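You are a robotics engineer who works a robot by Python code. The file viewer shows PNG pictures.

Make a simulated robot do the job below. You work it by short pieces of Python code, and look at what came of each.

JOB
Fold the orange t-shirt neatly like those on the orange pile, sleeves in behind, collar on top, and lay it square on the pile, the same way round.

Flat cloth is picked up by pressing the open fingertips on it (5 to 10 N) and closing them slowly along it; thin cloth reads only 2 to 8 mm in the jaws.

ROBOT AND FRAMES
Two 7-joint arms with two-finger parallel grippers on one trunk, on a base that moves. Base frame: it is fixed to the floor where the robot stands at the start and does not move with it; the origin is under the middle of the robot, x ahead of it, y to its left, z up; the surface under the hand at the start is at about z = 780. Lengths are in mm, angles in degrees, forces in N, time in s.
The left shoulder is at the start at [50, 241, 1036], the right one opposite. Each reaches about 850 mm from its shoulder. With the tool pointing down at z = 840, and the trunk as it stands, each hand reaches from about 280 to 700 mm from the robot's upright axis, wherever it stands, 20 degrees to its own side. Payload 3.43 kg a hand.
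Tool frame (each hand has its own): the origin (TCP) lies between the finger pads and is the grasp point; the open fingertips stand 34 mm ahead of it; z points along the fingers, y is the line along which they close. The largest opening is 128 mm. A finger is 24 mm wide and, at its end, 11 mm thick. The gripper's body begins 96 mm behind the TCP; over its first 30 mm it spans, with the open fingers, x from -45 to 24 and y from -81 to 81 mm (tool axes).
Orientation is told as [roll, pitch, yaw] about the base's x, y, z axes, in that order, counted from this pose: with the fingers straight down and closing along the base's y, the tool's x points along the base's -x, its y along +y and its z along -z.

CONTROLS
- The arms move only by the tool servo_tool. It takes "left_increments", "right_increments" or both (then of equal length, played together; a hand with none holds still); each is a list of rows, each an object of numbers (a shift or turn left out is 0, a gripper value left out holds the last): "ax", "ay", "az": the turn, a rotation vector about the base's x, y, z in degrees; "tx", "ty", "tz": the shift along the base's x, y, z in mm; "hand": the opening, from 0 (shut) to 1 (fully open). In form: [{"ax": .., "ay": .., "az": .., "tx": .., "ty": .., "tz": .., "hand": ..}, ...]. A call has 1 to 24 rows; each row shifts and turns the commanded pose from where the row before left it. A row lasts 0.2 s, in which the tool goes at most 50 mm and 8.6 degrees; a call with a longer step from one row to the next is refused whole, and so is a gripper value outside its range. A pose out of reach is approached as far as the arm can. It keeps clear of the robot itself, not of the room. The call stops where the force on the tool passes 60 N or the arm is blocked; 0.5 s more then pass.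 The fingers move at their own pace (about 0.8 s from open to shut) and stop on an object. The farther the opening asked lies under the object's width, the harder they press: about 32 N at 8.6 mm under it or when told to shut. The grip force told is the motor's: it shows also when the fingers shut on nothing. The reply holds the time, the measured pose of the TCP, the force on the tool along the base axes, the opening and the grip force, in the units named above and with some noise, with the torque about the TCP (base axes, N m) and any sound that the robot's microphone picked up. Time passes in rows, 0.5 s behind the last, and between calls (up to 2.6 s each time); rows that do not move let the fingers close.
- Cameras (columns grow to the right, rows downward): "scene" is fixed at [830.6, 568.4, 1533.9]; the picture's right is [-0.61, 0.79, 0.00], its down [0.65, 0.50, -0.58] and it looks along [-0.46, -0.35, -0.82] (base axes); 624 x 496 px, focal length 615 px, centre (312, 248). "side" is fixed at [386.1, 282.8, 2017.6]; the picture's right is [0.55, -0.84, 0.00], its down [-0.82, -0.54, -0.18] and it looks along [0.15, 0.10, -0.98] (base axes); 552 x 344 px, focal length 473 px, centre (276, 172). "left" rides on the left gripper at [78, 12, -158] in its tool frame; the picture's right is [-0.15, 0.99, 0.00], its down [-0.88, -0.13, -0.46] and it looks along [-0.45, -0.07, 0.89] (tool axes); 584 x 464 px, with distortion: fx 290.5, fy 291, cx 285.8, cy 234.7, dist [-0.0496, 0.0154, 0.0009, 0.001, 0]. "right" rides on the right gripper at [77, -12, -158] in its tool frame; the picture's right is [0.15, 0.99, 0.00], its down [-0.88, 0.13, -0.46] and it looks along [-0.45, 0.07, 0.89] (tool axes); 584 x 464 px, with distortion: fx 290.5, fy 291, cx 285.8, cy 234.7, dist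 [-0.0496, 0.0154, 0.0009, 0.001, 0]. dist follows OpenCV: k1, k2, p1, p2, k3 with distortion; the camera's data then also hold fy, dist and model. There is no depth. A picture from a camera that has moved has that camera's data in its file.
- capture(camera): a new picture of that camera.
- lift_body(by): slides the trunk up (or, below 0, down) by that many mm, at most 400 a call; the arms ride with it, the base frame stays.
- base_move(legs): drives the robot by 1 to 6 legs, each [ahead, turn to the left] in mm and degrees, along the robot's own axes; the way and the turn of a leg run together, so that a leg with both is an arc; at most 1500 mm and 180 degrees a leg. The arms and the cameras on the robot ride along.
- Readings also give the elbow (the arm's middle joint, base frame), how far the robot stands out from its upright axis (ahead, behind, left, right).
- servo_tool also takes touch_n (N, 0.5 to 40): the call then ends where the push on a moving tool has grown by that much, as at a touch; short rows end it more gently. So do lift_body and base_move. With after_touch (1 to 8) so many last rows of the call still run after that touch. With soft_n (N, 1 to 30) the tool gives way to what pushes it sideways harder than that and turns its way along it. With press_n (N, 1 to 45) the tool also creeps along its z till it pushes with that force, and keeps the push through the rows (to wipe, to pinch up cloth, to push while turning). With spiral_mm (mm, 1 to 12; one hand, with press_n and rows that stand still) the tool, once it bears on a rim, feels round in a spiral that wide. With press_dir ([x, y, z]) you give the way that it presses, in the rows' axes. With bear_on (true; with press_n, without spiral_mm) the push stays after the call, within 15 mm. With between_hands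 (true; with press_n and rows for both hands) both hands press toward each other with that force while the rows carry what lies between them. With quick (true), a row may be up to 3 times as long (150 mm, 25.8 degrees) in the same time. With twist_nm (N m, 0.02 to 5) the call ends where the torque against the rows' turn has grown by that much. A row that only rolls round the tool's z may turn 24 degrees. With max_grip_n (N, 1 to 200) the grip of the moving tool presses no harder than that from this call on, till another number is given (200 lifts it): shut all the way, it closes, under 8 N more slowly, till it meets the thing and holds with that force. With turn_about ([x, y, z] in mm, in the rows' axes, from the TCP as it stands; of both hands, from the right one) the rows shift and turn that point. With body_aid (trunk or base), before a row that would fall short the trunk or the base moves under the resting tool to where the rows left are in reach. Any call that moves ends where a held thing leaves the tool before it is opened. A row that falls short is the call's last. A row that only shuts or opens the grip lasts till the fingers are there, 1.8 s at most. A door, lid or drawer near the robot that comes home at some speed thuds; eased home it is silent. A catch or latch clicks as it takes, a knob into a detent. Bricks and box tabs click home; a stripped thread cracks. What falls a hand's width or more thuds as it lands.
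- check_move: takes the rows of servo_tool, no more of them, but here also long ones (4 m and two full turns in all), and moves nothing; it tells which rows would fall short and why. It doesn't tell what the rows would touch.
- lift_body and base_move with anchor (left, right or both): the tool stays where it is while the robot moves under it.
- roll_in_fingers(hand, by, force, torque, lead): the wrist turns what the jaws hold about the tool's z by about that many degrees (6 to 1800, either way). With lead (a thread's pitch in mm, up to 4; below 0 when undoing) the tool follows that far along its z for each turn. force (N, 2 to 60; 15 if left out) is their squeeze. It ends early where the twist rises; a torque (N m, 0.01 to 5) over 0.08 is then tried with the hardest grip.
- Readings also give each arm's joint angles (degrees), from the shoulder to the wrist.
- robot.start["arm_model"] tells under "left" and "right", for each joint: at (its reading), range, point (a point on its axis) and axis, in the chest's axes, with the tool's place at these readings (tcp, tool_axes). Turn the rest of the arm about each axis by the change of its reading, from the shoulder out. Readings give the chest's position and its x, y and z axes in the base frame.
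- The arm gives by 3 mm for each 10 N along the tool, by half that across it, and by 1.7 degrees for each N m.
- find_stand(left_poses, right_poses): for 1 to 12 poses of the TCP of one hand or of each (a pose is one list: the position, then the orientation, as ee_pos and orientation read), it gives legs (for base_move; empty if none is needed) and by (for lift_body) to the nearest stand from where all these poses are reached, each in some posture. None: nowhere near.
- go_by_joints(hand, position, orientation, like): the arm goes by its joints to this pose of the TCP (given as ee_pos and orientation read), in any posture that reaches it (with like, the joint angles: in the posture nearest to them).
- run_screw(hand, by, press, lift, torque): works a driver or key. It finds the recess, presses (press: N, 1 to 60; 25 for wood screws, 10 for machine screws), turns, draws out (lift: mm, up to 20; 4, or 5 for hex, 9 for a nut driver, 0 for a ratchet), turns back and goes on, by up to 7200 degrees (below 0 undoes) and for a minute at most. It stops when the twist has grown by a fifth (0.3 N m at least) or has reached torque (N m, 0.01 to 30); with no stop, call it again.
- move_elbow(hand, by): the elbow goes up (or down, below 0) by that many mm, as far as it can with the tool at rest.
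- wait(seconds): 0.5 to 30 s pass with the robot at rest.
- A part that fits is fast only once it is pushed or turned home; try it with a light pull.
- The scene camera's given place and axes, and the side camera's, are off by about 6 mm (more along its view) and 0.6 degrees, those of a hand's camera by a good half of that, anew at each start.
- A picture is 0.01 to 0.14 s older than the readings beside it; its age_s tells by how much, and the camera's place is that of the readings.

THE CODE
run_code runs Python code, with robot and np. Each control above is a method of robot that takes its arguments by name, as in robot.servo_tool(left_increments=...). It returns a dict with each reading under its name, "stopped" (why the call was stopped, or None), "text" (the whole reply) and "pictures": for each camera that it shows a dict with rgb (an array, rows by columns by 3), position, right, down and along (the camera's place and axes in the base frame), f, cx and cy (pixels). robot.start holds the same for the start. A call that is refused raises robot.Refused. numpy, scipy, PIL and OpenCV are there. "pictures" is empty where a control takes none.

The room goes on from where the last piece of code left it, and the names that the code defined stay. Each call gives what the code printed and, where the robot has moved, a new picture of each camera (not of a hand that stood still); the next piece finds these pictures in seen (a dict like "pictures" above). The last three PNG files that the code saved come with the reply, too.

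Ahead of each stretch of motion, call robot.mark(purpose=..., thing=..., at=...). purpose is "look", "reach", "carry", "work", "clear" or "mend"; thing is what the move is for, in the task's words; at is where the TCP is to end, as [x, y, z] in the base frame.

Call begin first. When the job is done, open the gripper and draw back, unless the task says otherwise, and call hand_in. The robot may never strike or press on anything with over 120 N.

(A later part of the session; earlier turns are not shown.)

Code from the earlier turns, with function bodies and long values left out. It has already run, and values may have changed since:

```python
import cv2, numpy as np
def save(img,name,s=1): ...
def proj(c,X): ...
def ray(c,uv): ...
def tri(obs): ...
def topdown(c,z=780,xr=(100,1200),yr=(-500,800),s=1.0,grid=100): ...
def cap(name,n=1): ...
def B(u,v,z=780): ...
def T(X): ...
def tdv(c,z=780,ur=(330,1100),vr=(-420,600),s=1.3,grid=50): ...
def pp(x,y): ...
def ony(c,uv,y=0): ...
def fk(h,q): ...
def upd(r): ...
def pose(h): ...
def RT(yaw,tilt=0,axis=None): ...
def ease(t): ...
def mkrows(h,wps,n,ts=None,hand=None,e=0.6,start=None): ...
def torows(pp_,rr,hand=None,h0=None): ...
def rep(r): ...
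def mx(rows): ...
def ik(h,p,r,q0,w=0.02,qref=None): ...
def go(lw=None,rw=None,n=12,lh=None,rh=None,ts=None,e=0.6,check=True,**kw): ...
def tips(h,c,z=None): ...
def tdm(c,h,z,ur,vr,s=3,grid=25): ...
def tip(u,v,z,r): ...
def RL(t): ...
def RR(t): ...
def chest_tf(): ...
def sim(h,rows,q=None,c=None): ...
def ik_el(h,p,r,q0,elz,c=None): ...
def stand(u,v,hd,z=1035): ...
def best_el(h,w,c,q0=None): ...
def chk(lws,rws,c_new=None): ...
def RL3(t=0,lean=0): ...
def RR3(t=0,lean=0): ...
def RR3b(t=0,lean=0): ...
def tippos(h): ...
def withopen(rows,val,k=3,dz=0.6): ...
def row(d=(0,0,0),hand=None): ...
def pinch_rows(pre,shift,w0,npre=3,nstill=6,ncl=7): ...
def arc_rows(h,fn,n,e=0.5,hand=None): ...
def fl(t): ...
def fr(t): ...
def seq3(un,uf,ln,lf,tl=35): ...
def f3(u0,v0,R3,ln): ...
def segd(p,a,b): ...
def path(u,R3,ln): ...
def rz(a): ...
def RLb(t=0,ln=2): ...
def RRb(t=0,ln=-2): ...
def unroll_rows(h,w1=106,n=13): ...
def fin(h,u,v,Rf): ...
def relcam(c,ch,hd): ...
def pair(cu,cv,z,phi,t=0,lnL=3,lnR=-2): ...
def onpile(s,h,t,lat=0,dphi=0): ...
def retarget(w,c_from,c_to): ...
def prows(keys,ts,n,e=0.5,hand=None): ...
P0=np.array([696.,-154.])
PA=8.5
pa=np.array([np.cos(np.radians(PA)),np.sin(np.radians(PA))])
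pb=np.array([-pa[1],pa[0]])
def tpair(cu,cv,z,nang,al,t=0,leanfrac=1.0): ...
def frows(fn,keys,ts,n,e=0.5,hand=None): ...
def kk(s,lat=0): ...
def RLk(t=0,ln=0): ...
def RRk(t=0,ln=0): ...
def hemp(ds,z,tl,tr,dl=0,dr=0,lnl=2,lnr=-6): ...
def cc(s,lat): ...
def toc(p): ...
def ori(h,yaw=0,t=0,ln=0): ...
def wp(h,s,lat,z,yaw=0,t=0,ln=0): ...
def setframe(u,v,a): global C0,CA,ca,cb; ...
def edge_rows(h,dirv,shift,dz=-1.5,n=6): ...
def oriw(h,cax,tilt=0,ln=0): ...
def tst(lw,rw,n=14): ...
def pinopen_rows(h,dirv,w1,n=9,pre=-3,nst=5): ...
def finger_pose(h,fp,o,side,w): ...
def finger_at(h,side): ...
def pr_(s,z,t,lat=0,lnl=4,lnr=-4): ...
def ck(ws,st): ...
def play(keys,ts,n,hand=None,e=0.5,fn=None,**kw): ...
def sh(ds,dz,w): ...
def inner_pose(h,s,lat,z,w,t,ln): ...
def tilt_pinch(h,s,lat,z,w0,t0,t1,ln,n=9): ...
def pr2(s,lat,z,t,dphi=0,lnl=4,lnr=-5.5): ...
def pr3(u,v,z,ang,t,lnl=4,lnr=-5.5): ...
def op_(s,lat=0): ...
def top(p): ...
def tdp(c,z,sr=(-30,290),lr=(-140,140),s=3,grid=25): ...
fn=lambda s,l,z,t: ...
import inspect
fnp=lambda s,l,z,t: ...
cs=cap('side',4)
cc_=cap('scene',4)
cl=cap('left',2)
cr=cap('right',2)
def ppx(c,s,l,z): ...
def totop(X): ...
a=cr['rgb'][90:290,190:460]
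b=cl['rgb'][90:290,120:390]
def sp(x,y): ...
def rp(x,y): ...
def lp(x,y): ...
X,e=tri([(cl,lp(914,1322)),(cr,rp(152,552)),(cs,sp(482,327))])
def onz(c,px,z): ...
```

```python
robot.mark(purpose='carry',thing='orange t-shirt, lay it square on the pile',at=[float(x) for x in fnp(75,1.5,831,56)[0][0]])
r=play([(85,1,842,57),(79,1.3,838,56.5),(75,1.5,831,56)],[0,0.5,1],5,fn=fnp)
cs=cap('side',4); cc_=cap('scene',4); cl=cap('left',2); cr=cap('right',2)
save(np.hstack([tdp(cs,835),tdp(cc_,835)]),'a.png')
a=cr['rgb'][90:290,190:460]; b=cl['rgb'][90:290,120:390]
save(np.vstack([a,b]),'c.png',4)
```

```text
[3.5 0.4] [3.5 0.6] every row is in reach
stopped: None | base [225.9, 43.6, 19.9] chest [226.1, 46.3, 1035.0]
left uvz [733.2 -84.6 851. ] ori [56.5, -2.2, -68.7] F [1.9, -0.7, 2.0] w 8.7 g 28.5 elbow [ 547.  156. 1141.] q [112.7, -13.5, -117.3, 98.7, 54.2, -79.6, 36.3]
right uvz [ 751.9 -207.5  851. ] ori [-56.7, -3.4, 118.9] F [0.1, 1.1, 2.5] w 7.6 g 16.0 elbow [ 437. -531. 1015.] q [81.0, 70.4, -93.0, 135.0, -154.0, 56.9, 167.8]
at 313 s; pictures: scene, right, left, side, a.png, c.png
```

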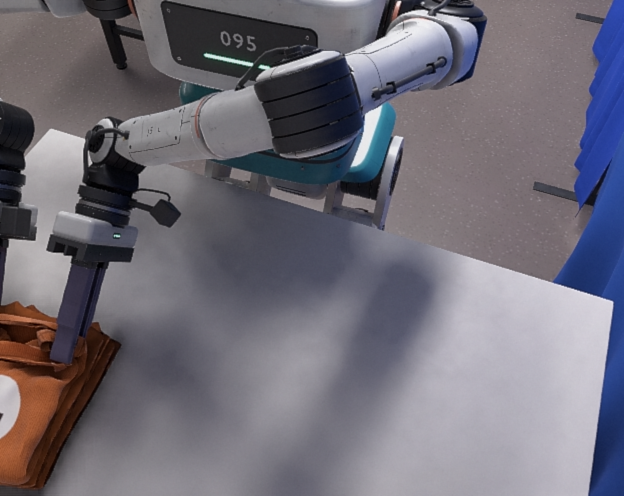

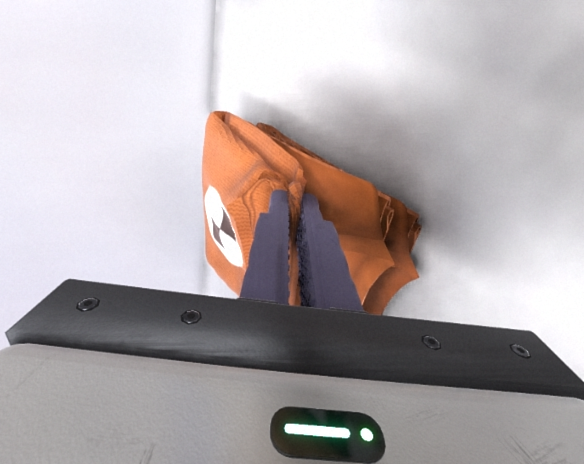

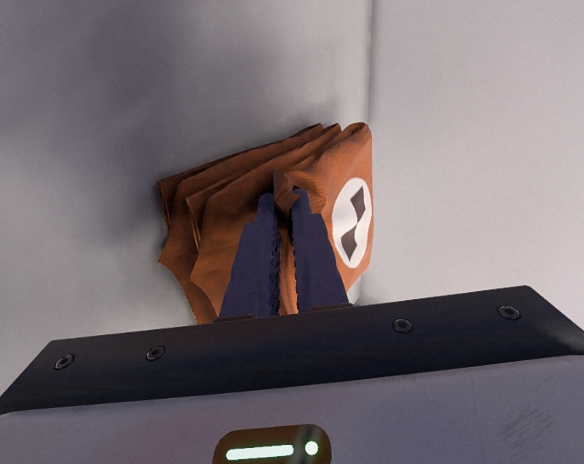

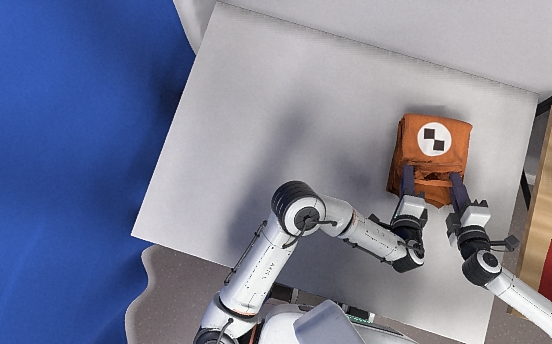

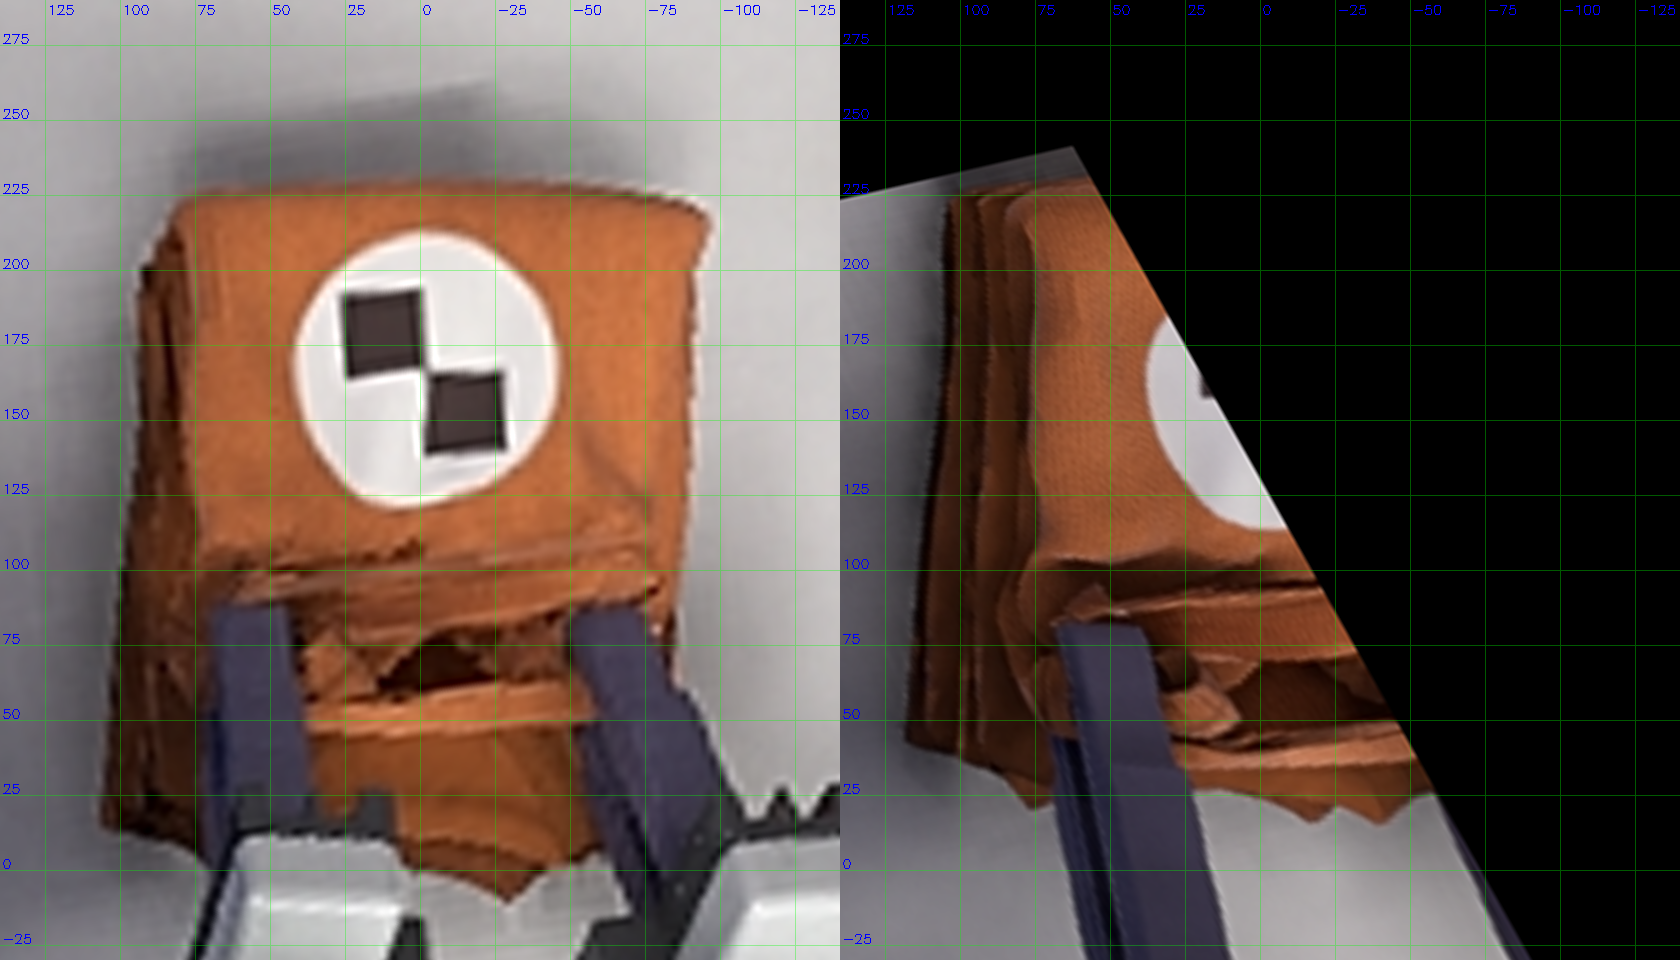

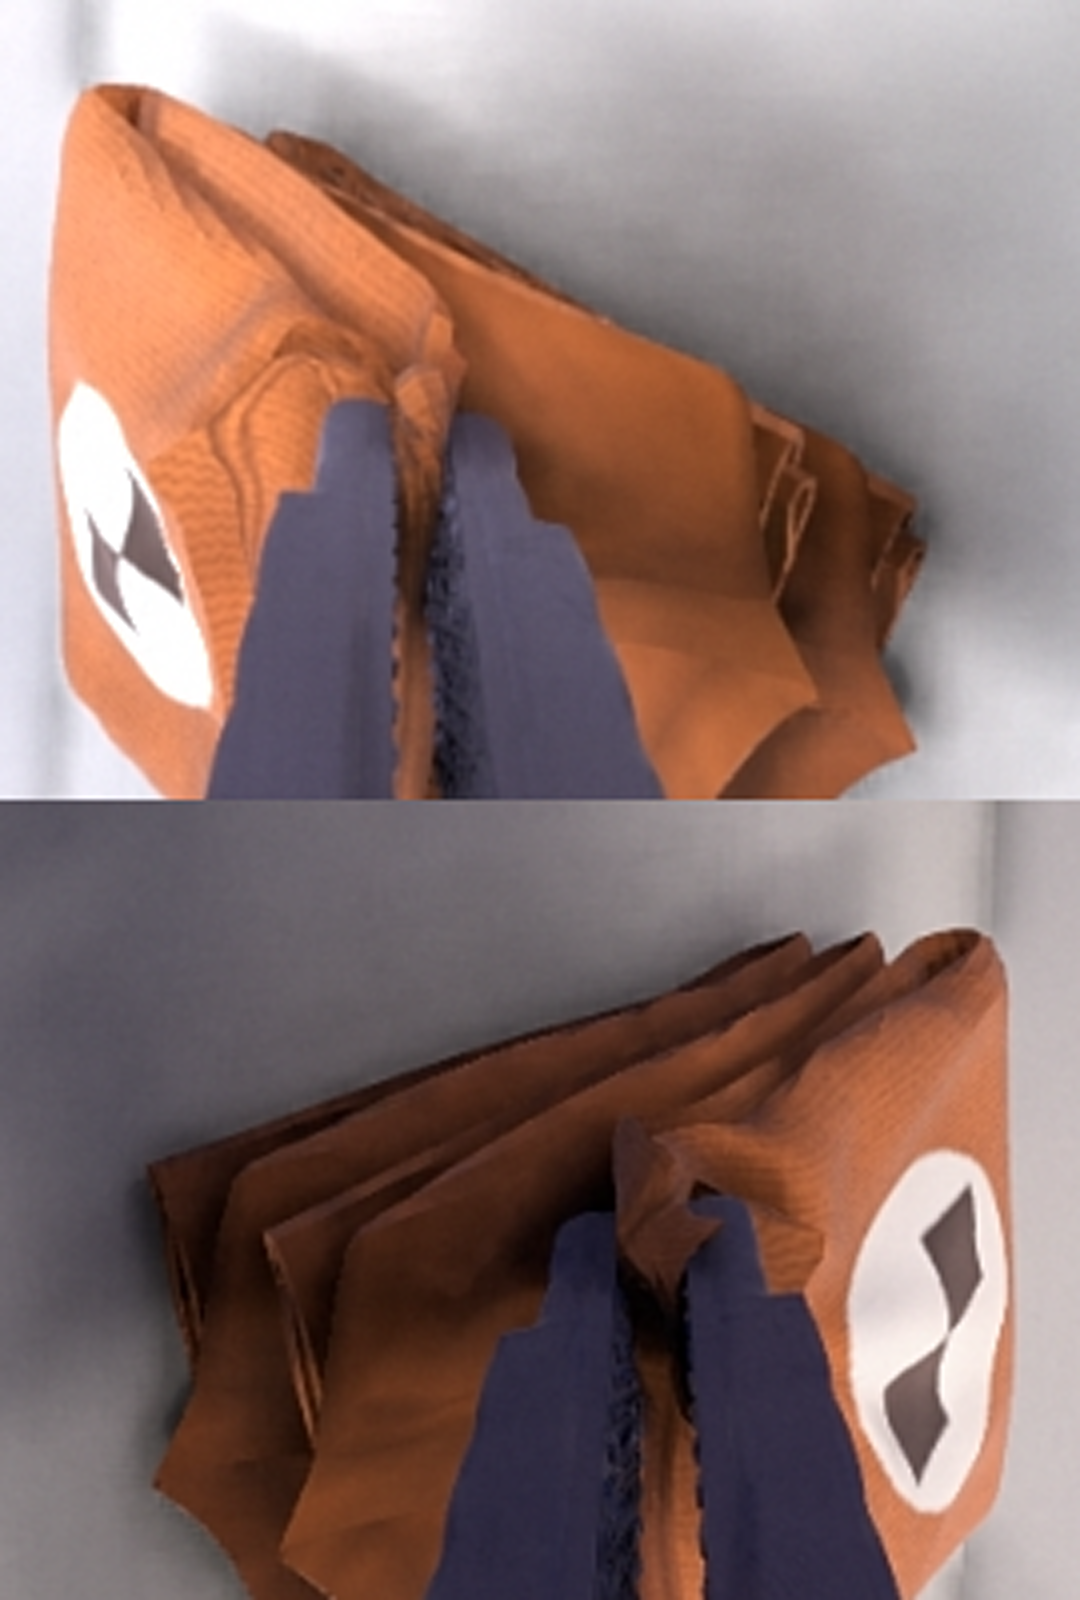

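```python
robot.mark(purpose='clear',thing='orange t-shirt, let go on the pile',at=[float(x) for x in pose('left')[0]+np.array([8,4,14])])
L=pinopen_rows('left',pa,42,n=4,pre=0,nst=0)[1:]; Rr=pinopen_rows('right',pa,42,n=4,pre=0,nst=0)[1:]
print(L)
t=robot.check_move(left_increments=L,right_increments=Rr)['text']; print(t[:200])
if 'every row' in t:
    r=robot.servo_tool(left_increments=L,right_increments=Rr); rep(r)
cs=cap('side',4); cc_=cap('scene',4); cl=cap('left',2); cr=cap('right',2)
save(np.hstack([tdp(cs,835),tdp(cc_,835)]),'a.png')
a=cr['rgb'][90:320,170:460]; b=cl['rgb'][90:320,120:410]
save(np.vstack([a,b]),'c.png',3.5)
```

```text
[{'tx': 2.0921007808120784, 'ty': 0.95869119617437, 'tz': 3.468491280557477, 'hand': 0.1330078125}, {'tx': 2.0921007808120784, 'ty': 0.95869119617437, 'tz': 3.468491280557477, 'hand': 0.19804687499999998}, {'tx': 2.0921007808120784, 'ty': 0.95869119617437, 'tz': 3.468491280557477, 'hand': 0.2630859375}, {'tx': 2.0921007808120784, 'ty': 0.95869119617437, 'tz': 3.468491280557477, 'hand': 0.328125}, {'tx': 0.0, 'ty': 0.0, 'tz': 0.0}]
every row is in reach
stopped: None | base [225.9, 43.6, 19.8] chest [225.9, 46.3, 1034.9]
left uvz [741.5 -82.8 863.7] ori [56.0, -2.0, -68.9] F [-1.1, -1.2, -0.2] w 41.4 g 0.1 elbow [ 546.  164. 1147.] q [113.7, -12.0, -116.1, 97.9, 55.5, -78.5, 33.3]
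right uvz [ 760.8 -206.2  864.3] ori [-55.8, -3.1, 118.8] F [-1.6, -1.6, 1.8] w 41.4 g 0.1 elbow [ 443. -528. 1020.] q [83.4, 69.2, -91.4, 133.3, -148.5, 57.9, 164.6]
at 315 s; pictures: scene, right, left, side, a.png, c.png
```

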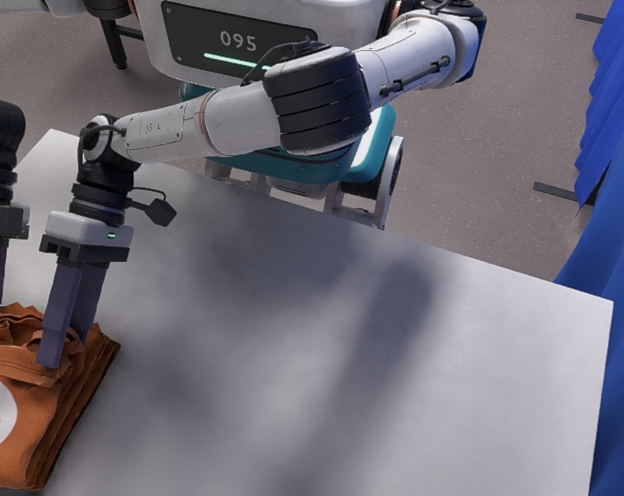

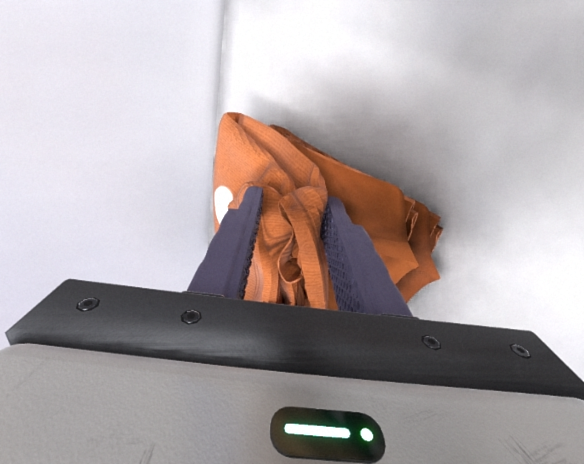

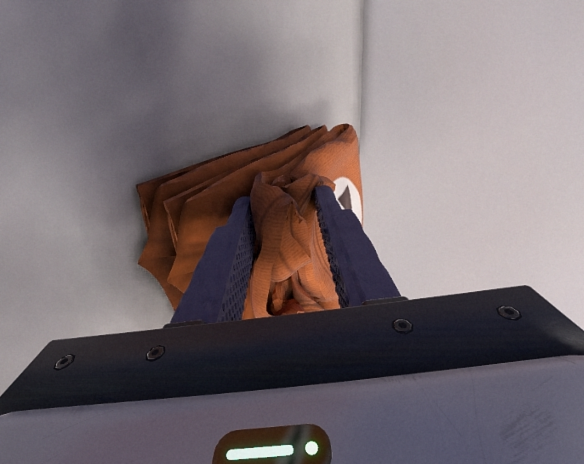

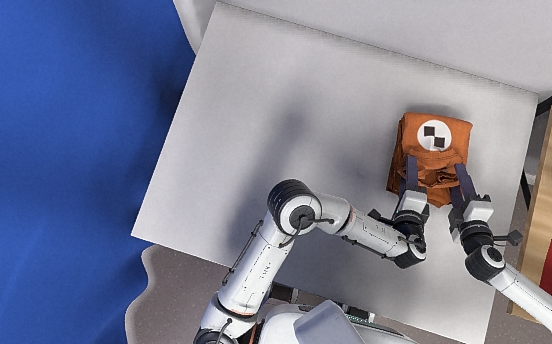

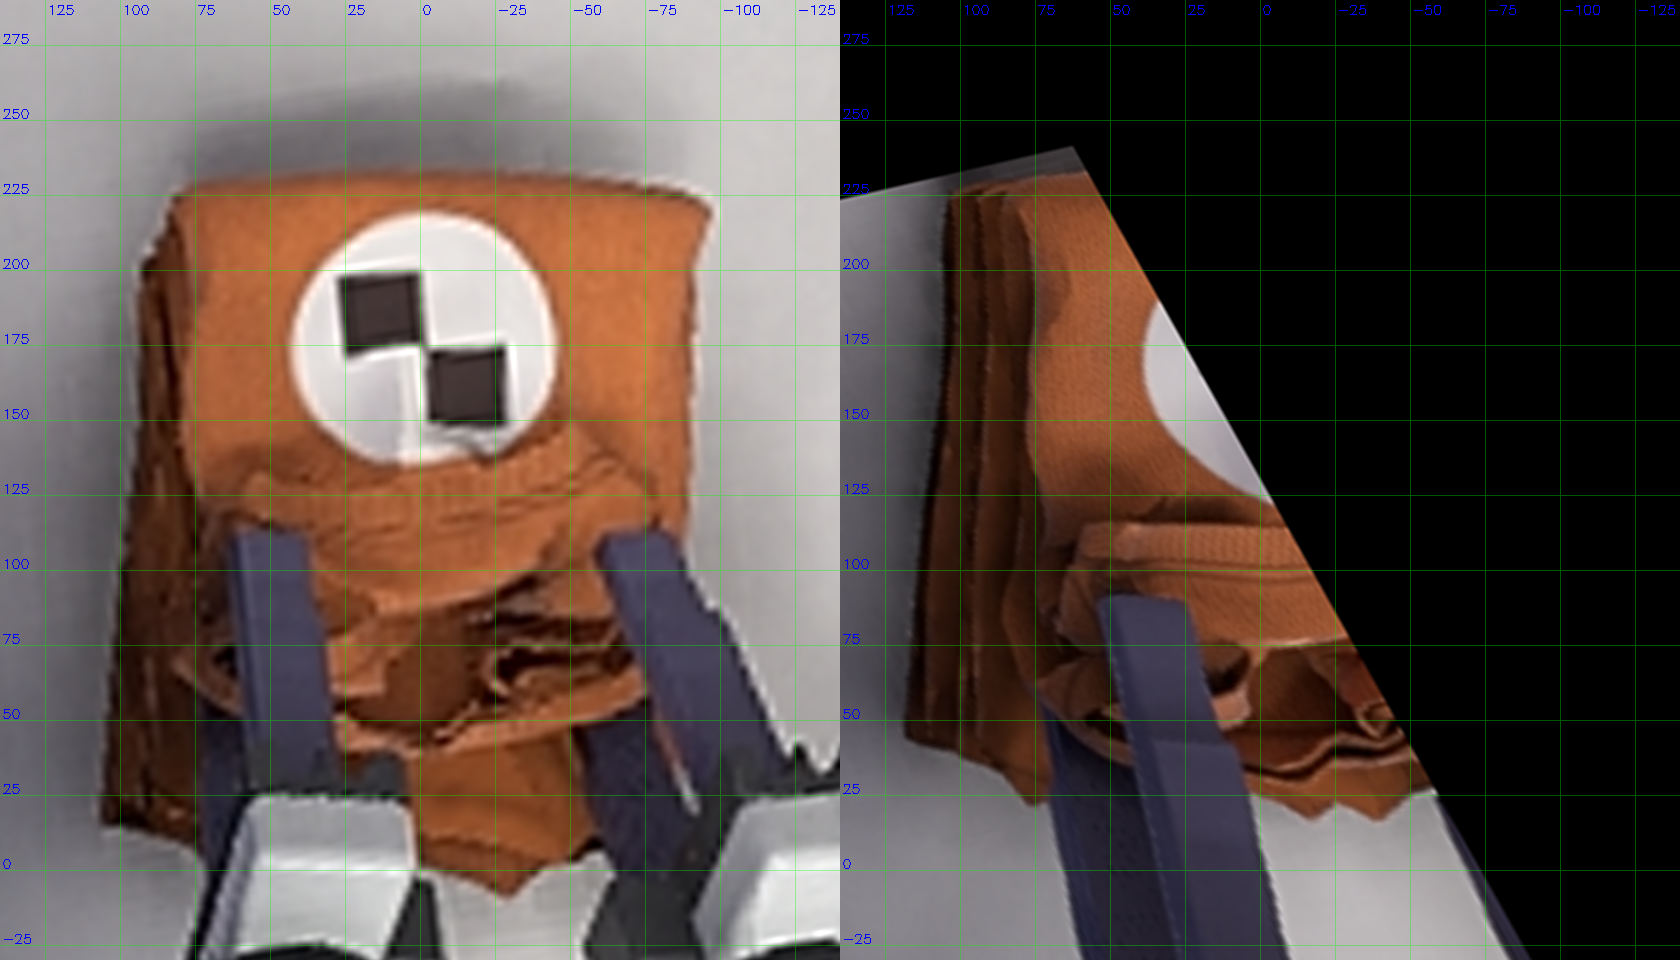

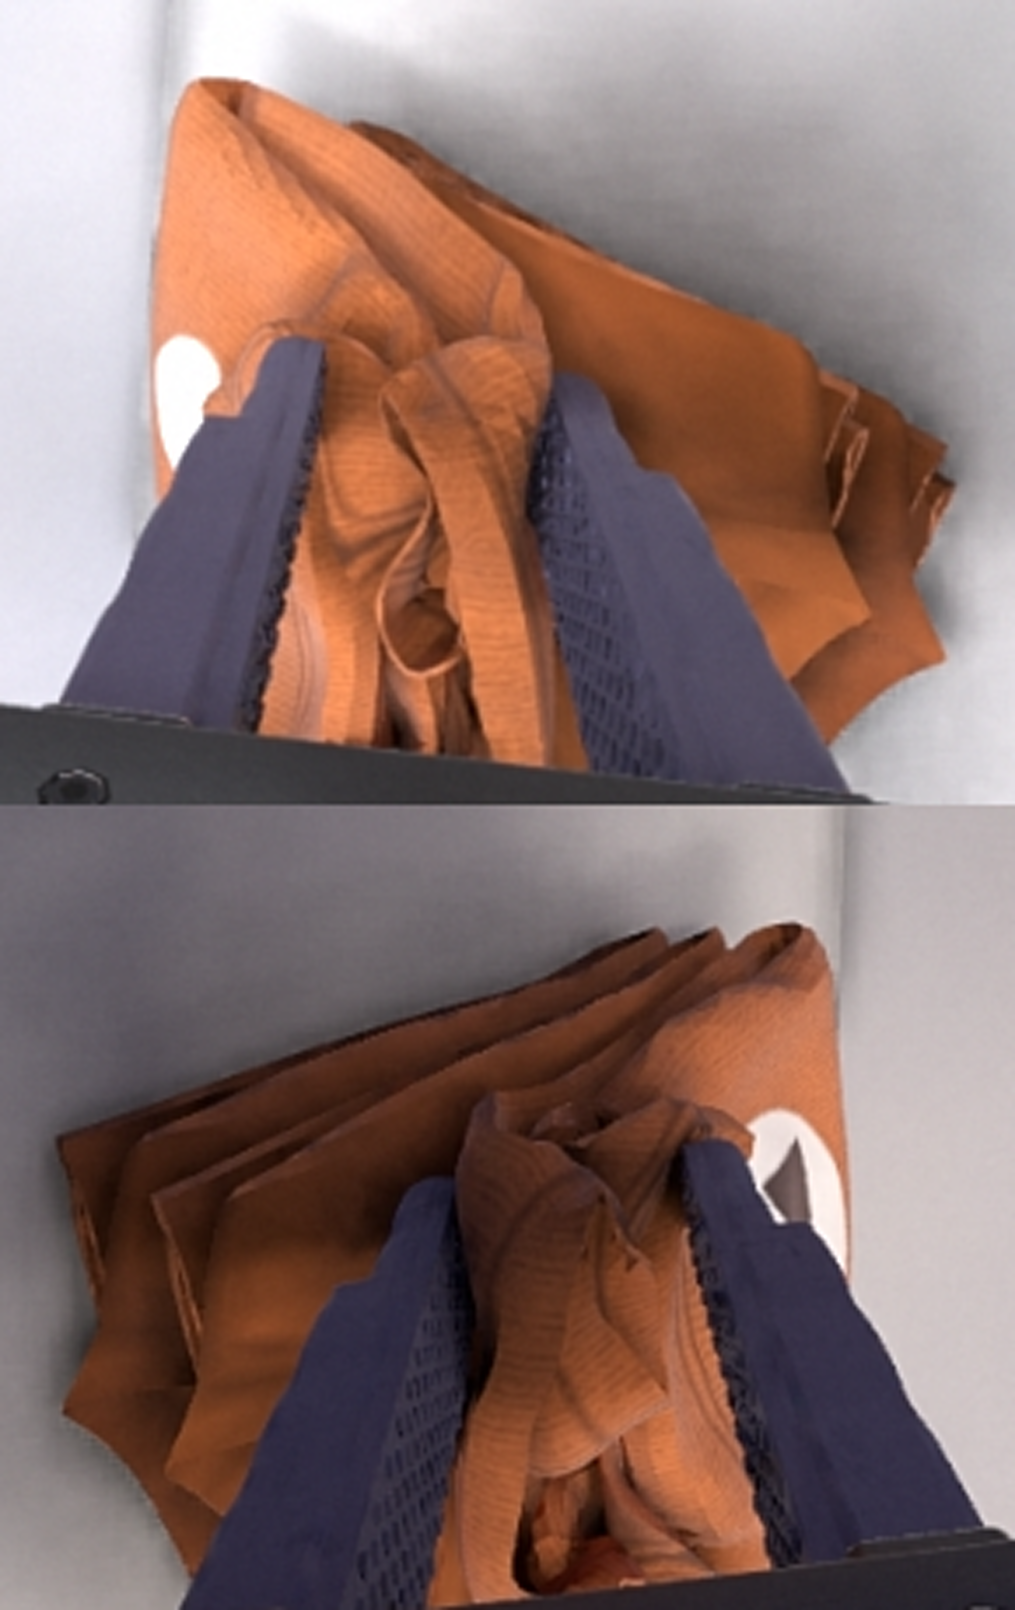

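```python
print([ (top(tippos(h)[:2]).round(1),tippos(h)[2].round(1)) for h in('left','right')])
robot.mark(purpose='clear',thing='orange t-shirt, slide the fingers out from under it',at=[float(x) for x in fnp(5,1.5,875,40)[0][0]])
r=play([(84.3,1.5,845,56),(52,1.5,846,52),(22,1.5,853,46),(5,1.5,875,40)],[0,0.38,0.72,1],10,fn=fnp)
def look(z=835):
    global cs,cc_,cl,cr
    cs=cap('side',4); cc_=cap('scene',4); cl=cap('left',2); cr=cap('right',2)
    save(np.hstack([tdp(cs,z),tdp(cc_,z)]),'a.png')
    save(np.hstack([cl['rgb'],cr['rgb']]),'c.png',1.6)
look()
```

```text
[(array([83.6, 61.4]), np.float64(844.7)), (array([ 84.3, -58. ]), np.float64(845.2))]
[11.   2.3] [11.1  2.3] every row is in reach
stopped: None | base [225.9, 43.6, 19.8] chest [226.2, 46.2, 1036.2]
left uvz [670.3 -94.7 900.9] ori [40.3, -3.2, -68.4] F [0.5, -1.7, -1.7] w 41.8 g 0.1 elbow [ 541.  186. 1171.] q [117.0, -7.4, -101.8, 101.8, 74.4, -81.9, 25.0]
right uvz [ 688.9 -217.3  900.6] ori [-40.6, -4.5, 118.2] F [-1.4, -0.3, -0.4] w 41.8 g 0.0 elbow [ 423. -538. 1048.] q [95.5, 73.5, -85.2, 139.5, -114.7, 71.2, 153.9]
at 317 s; pictures: scene, right, left, side, a.png, c.png
```

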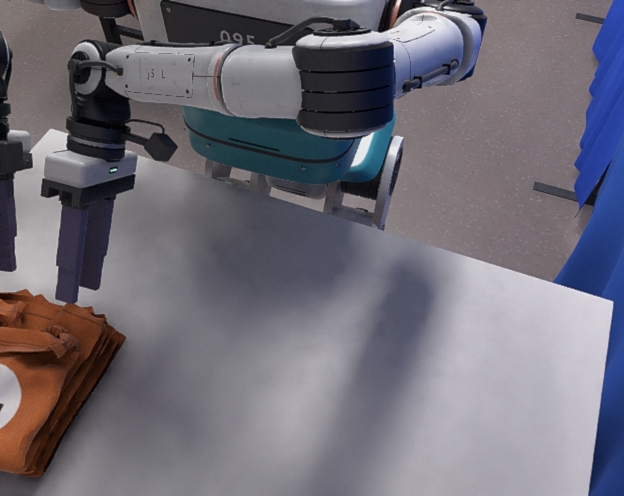

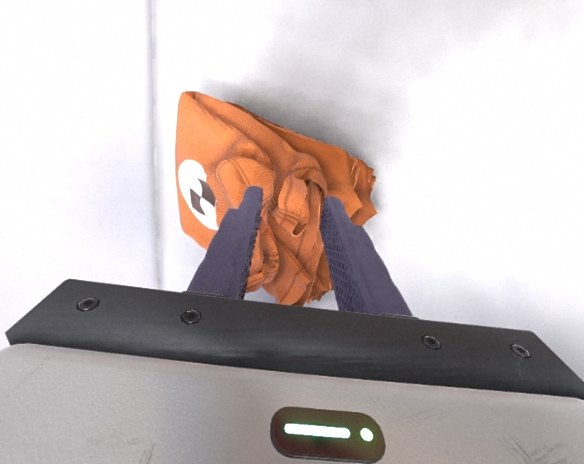

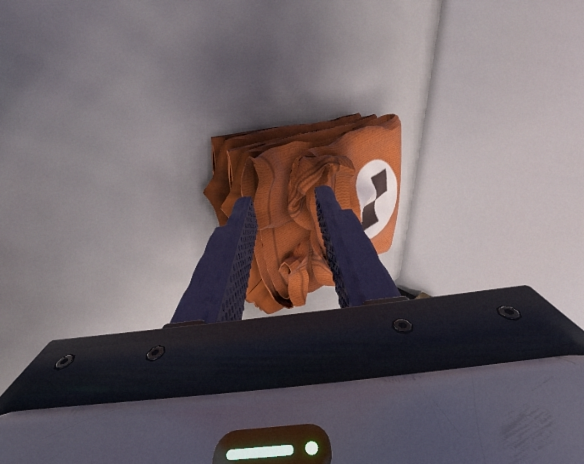

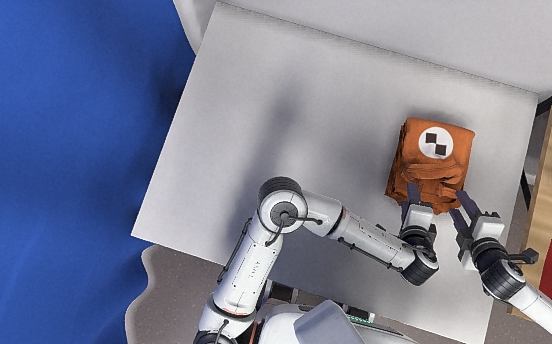

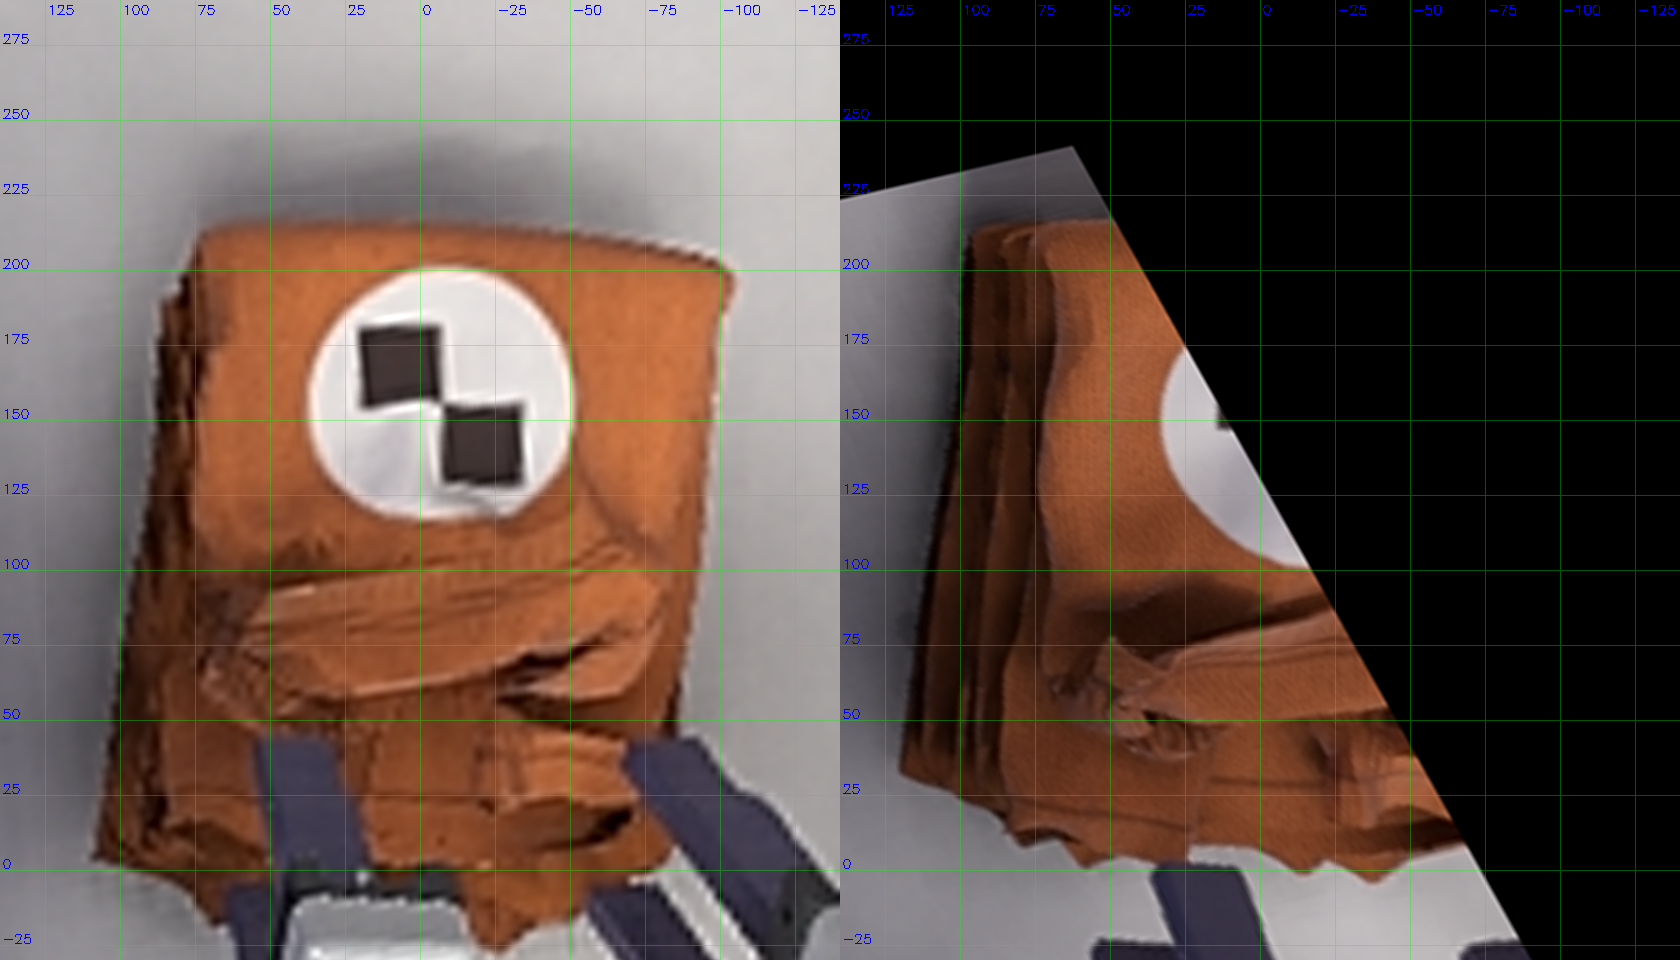

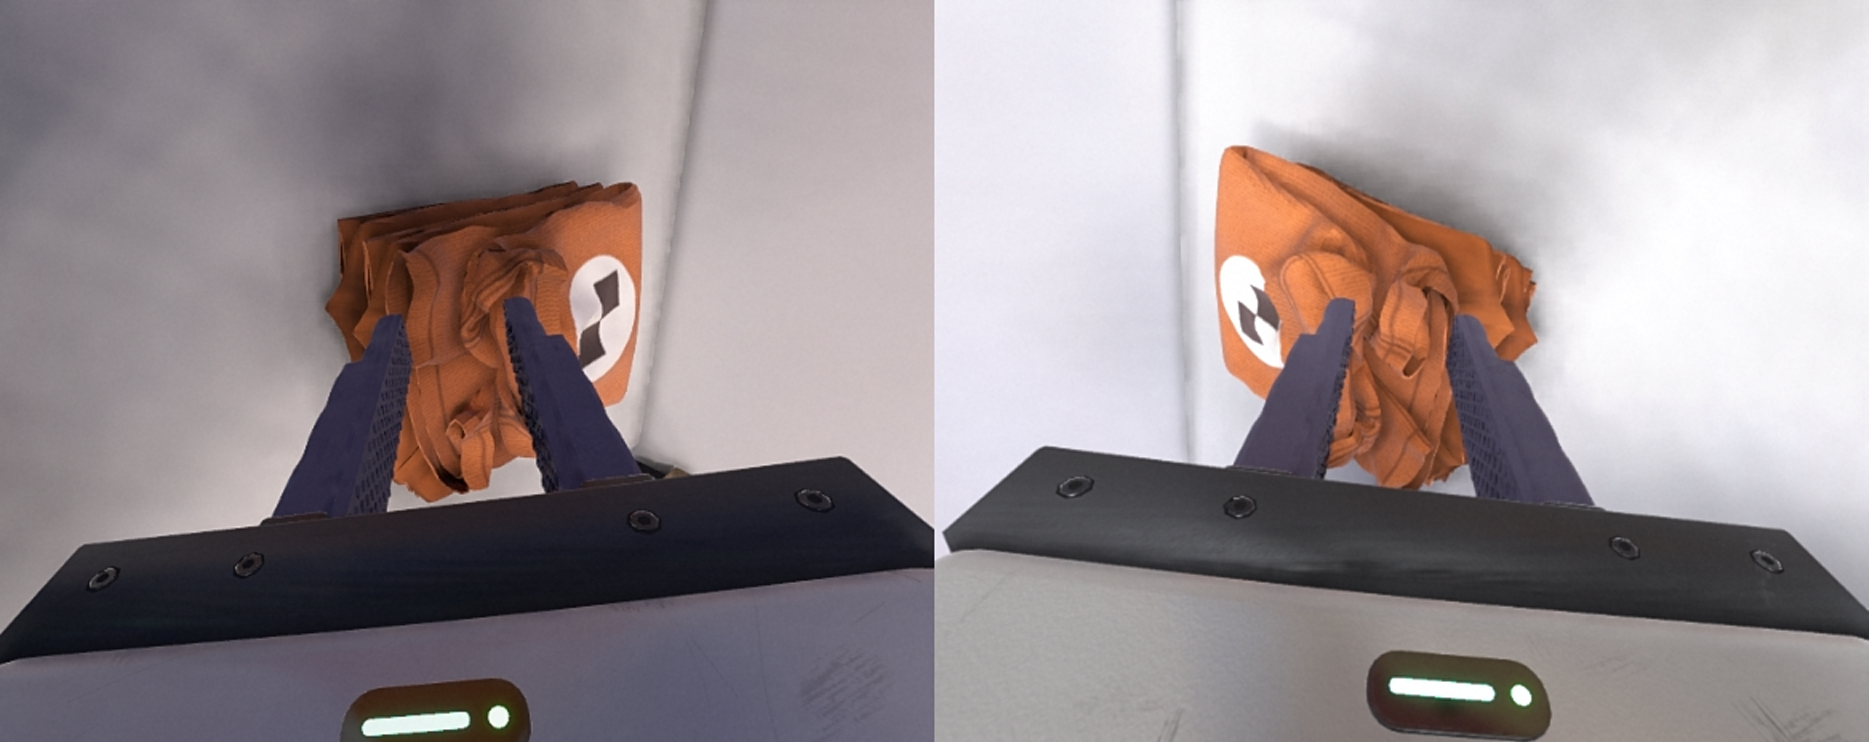

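```python
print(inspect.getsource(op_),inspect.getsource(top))
cl=cap('left',6); cr=cap('right',6); cc_=cap('scene',8)
save(cr['rgb'][80:320,160:400],'a.png',5)
save(cl['rgb'][100:325,190:415],'b.png',5)
save(cc_['rgb'][270:490,0:150],'c.png',6)
```

```text
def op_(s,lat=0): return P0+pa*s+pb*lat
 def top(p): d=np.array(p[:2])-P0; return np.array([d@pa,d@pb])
at 317 s; pictures: a.png, b.png, c.png
```

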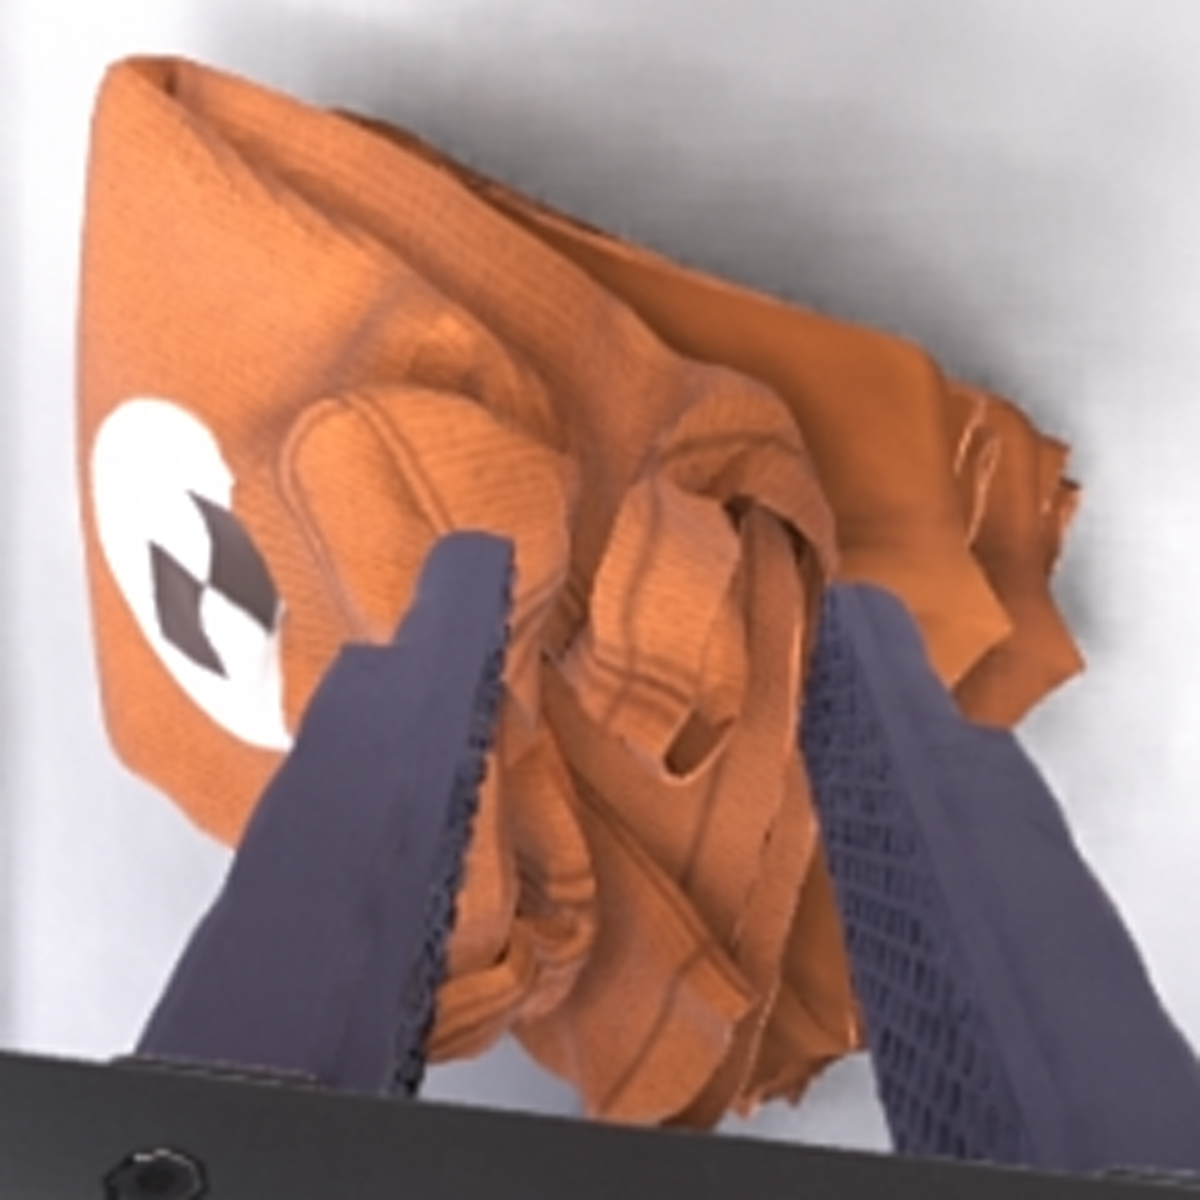

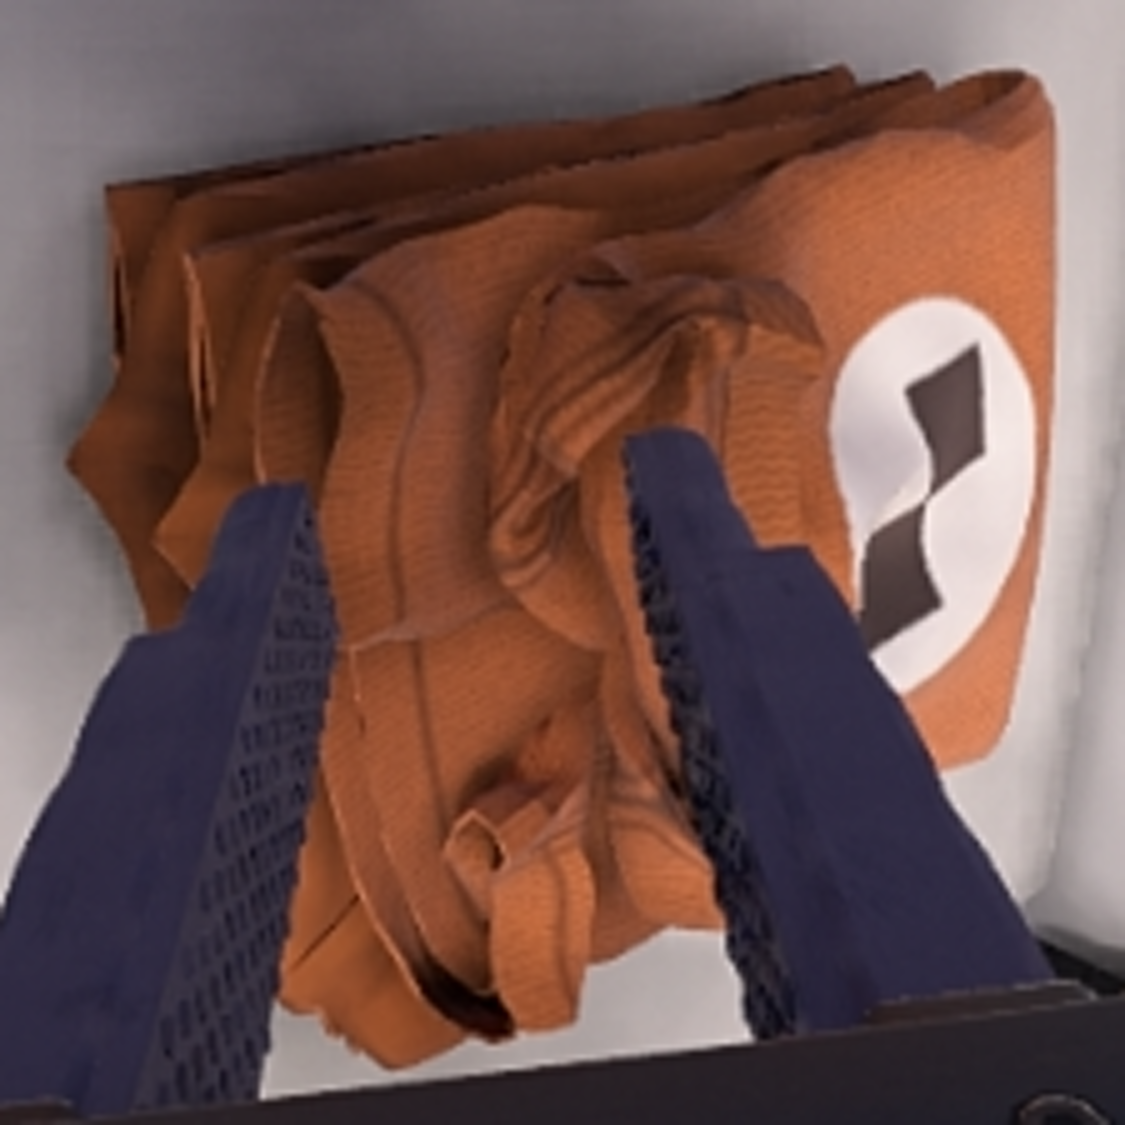

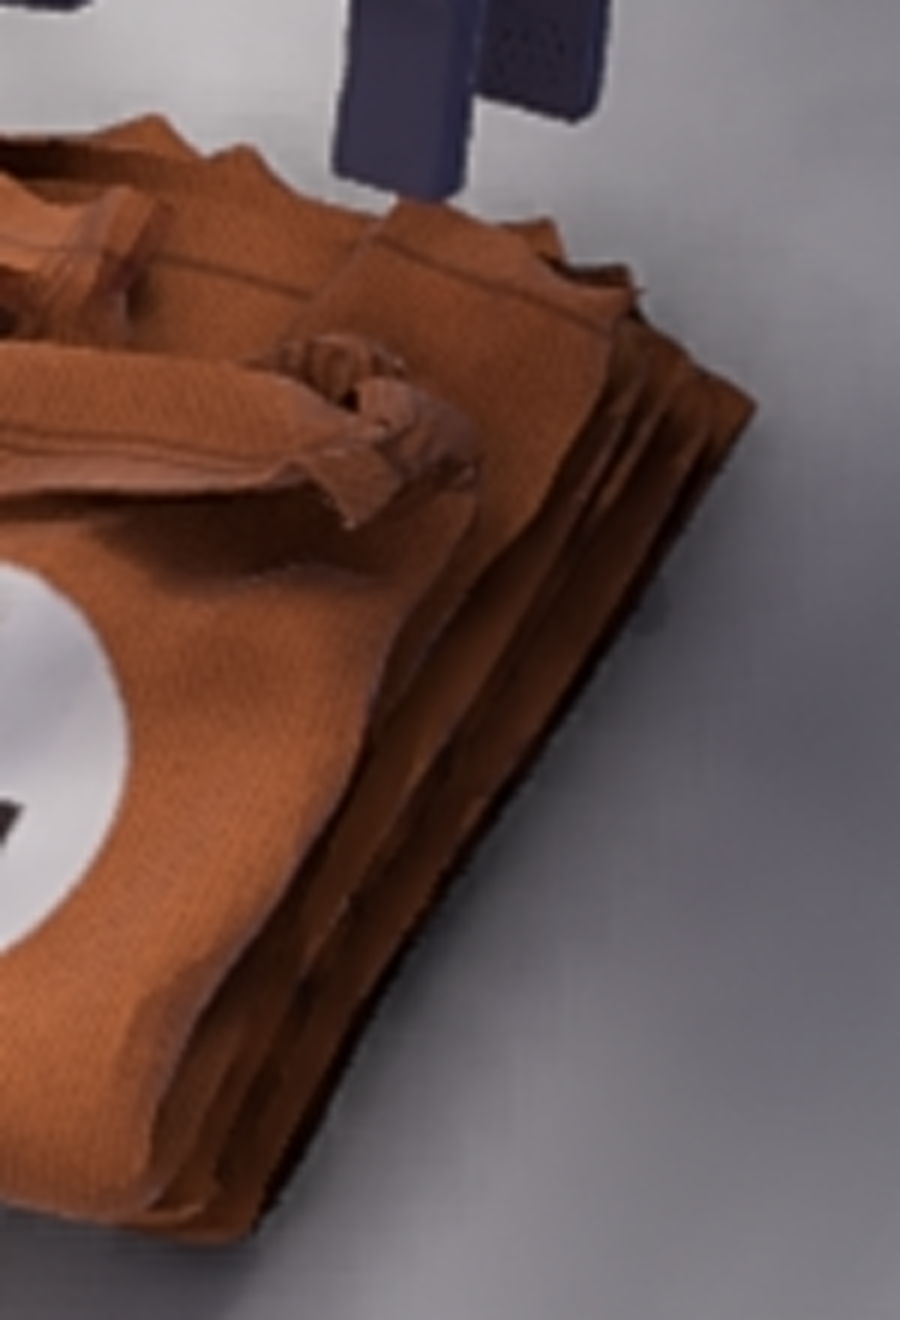

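```python
def rp(x,y): return np.array([160+(x+.5)/5-.5,80+(y+.5)/5-.5])
def lp(x,y): return np.array([190+(x+.5)/5-.5,100+(y+.5)/5-.5])
def cp(x,y): return np.array([0+(x+.5)/6-.5,270+(y+.5)/6-.5])
old=np.array([(20.3,91.4),(-0.5,48.7),(-3,-60.8),(26.1,-96.1),(218,88)])
new=np.array([onz(cl,lp(188,255),804),onz(cl,lp(155,540),812),onz(cr,rp(1010,632),812),onz(cr,rp(925,350),812),onz(cl,lp(925,72),812)])[:,:2]
print(new-old)
a_=old-old.mean(0); b_=new-new.mean(0)
th=np.arctan2((a_[:,0]*b_[:,1]-a_[:,1]*b_[:,0]).sum(),(a_*b_).sum()); Rm=np.array([[np.cos(th),-np.sin(th)],[np.sin(th),np.cos(th)]])
t0=new.mean(0)-Rm@old.mean(0); print(np.degrees(th),t0,(old@Rm.T+t0-new).round(1),'centre moved',(Rm@np.array([110,0])+t0-np.array([110,0])))
P0_0,PA_0=P0.copy(),8.5
def setpile(p,ang):
    global P0,PA,pa,pb
    P0=np.array(p,float); PA=ang; a=np.radians(ang); pa=np.array([np.cos(a),np.sin(a)]); pb=np.array([-np.sin(a),np.cos(a)])
setpile(op_(*t0),8.5+np.degrees(th)); print(P0,PA)
for nm,ob in dict(loop=[(cr,rp(680,778)),(cl,lp(475,812))],loop2=[(cr,rp(680,778)),(cc_,cp(165,203))],curlR=[(cr,rp(640,485)),(cl,lp(580,1010))],
    flapL=[(cr,rp(750,1000)),(cl,lp(335,650)),(cc_,cp(405,200))],logo=[(cr,rp(205,585)),(cl,lp(928,497))],hemL=[(cl,lp(305,288)),(cc_,cp(635,292))],
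    lipL=[(cl,lp(820,345)),(cc_,cp(350,525))]).items():
    X,e=tri(ob); print(nm,totop(X),e)
cs=cap('side',8)
save(np.hstack([tdp(cs,835,s=4),tdp(cs,850,s=4)]),'a.png')
```

```text
[[-12.    2.4]
 [-14.5   4.2]
 [-20.3   5.4]
 [-21.6   2.6]
 [-13.6  -6.6]]
-2.8444871165889154 [-17.0423733    4.20699184] [[-0.5  0.7]
 [-0.1 -0. ]
 [ 0.2 -1. ]
 [-0.2  0.4]
 [ 0.7 -0.1]] centre moved [-17.17790353  -1.25178838]
[ 678.52298947 -152.3582415 ] 5.655512883411085
loop [ 37.4 -16.2 837.6] [array([-1.8, -0.3]), array([-1.7,  0.4])]
loop2 [ 35.2 -21.4 841.4] [array([-1.5, -2.4]), array([ 1.8, -0.9])]
curlR [ 51.2 -69.8 847.3] [array([-1.2, -0.2]), array([-0.9,  0.2])]
flapL [ 16.6  23.9 831.5] [array([-3.7, -2.6]), array([-1.9,  2.8]), array([ 2.8, -0.3])]
logo [167.8   5.4 847.6] [array([-1.7, -0. ]), array([-1.7,  0.1])]
hemL [ 25.6  84.4 833.3] [array([2.3, 4. ]), array([2.7, 0.7])]
lipL [102.6  65.4 868.8] [array([-1.4, -3.3]), array([-2.5, -1. ])]
at 317 s; pictures: none, as the robot has not moved
```

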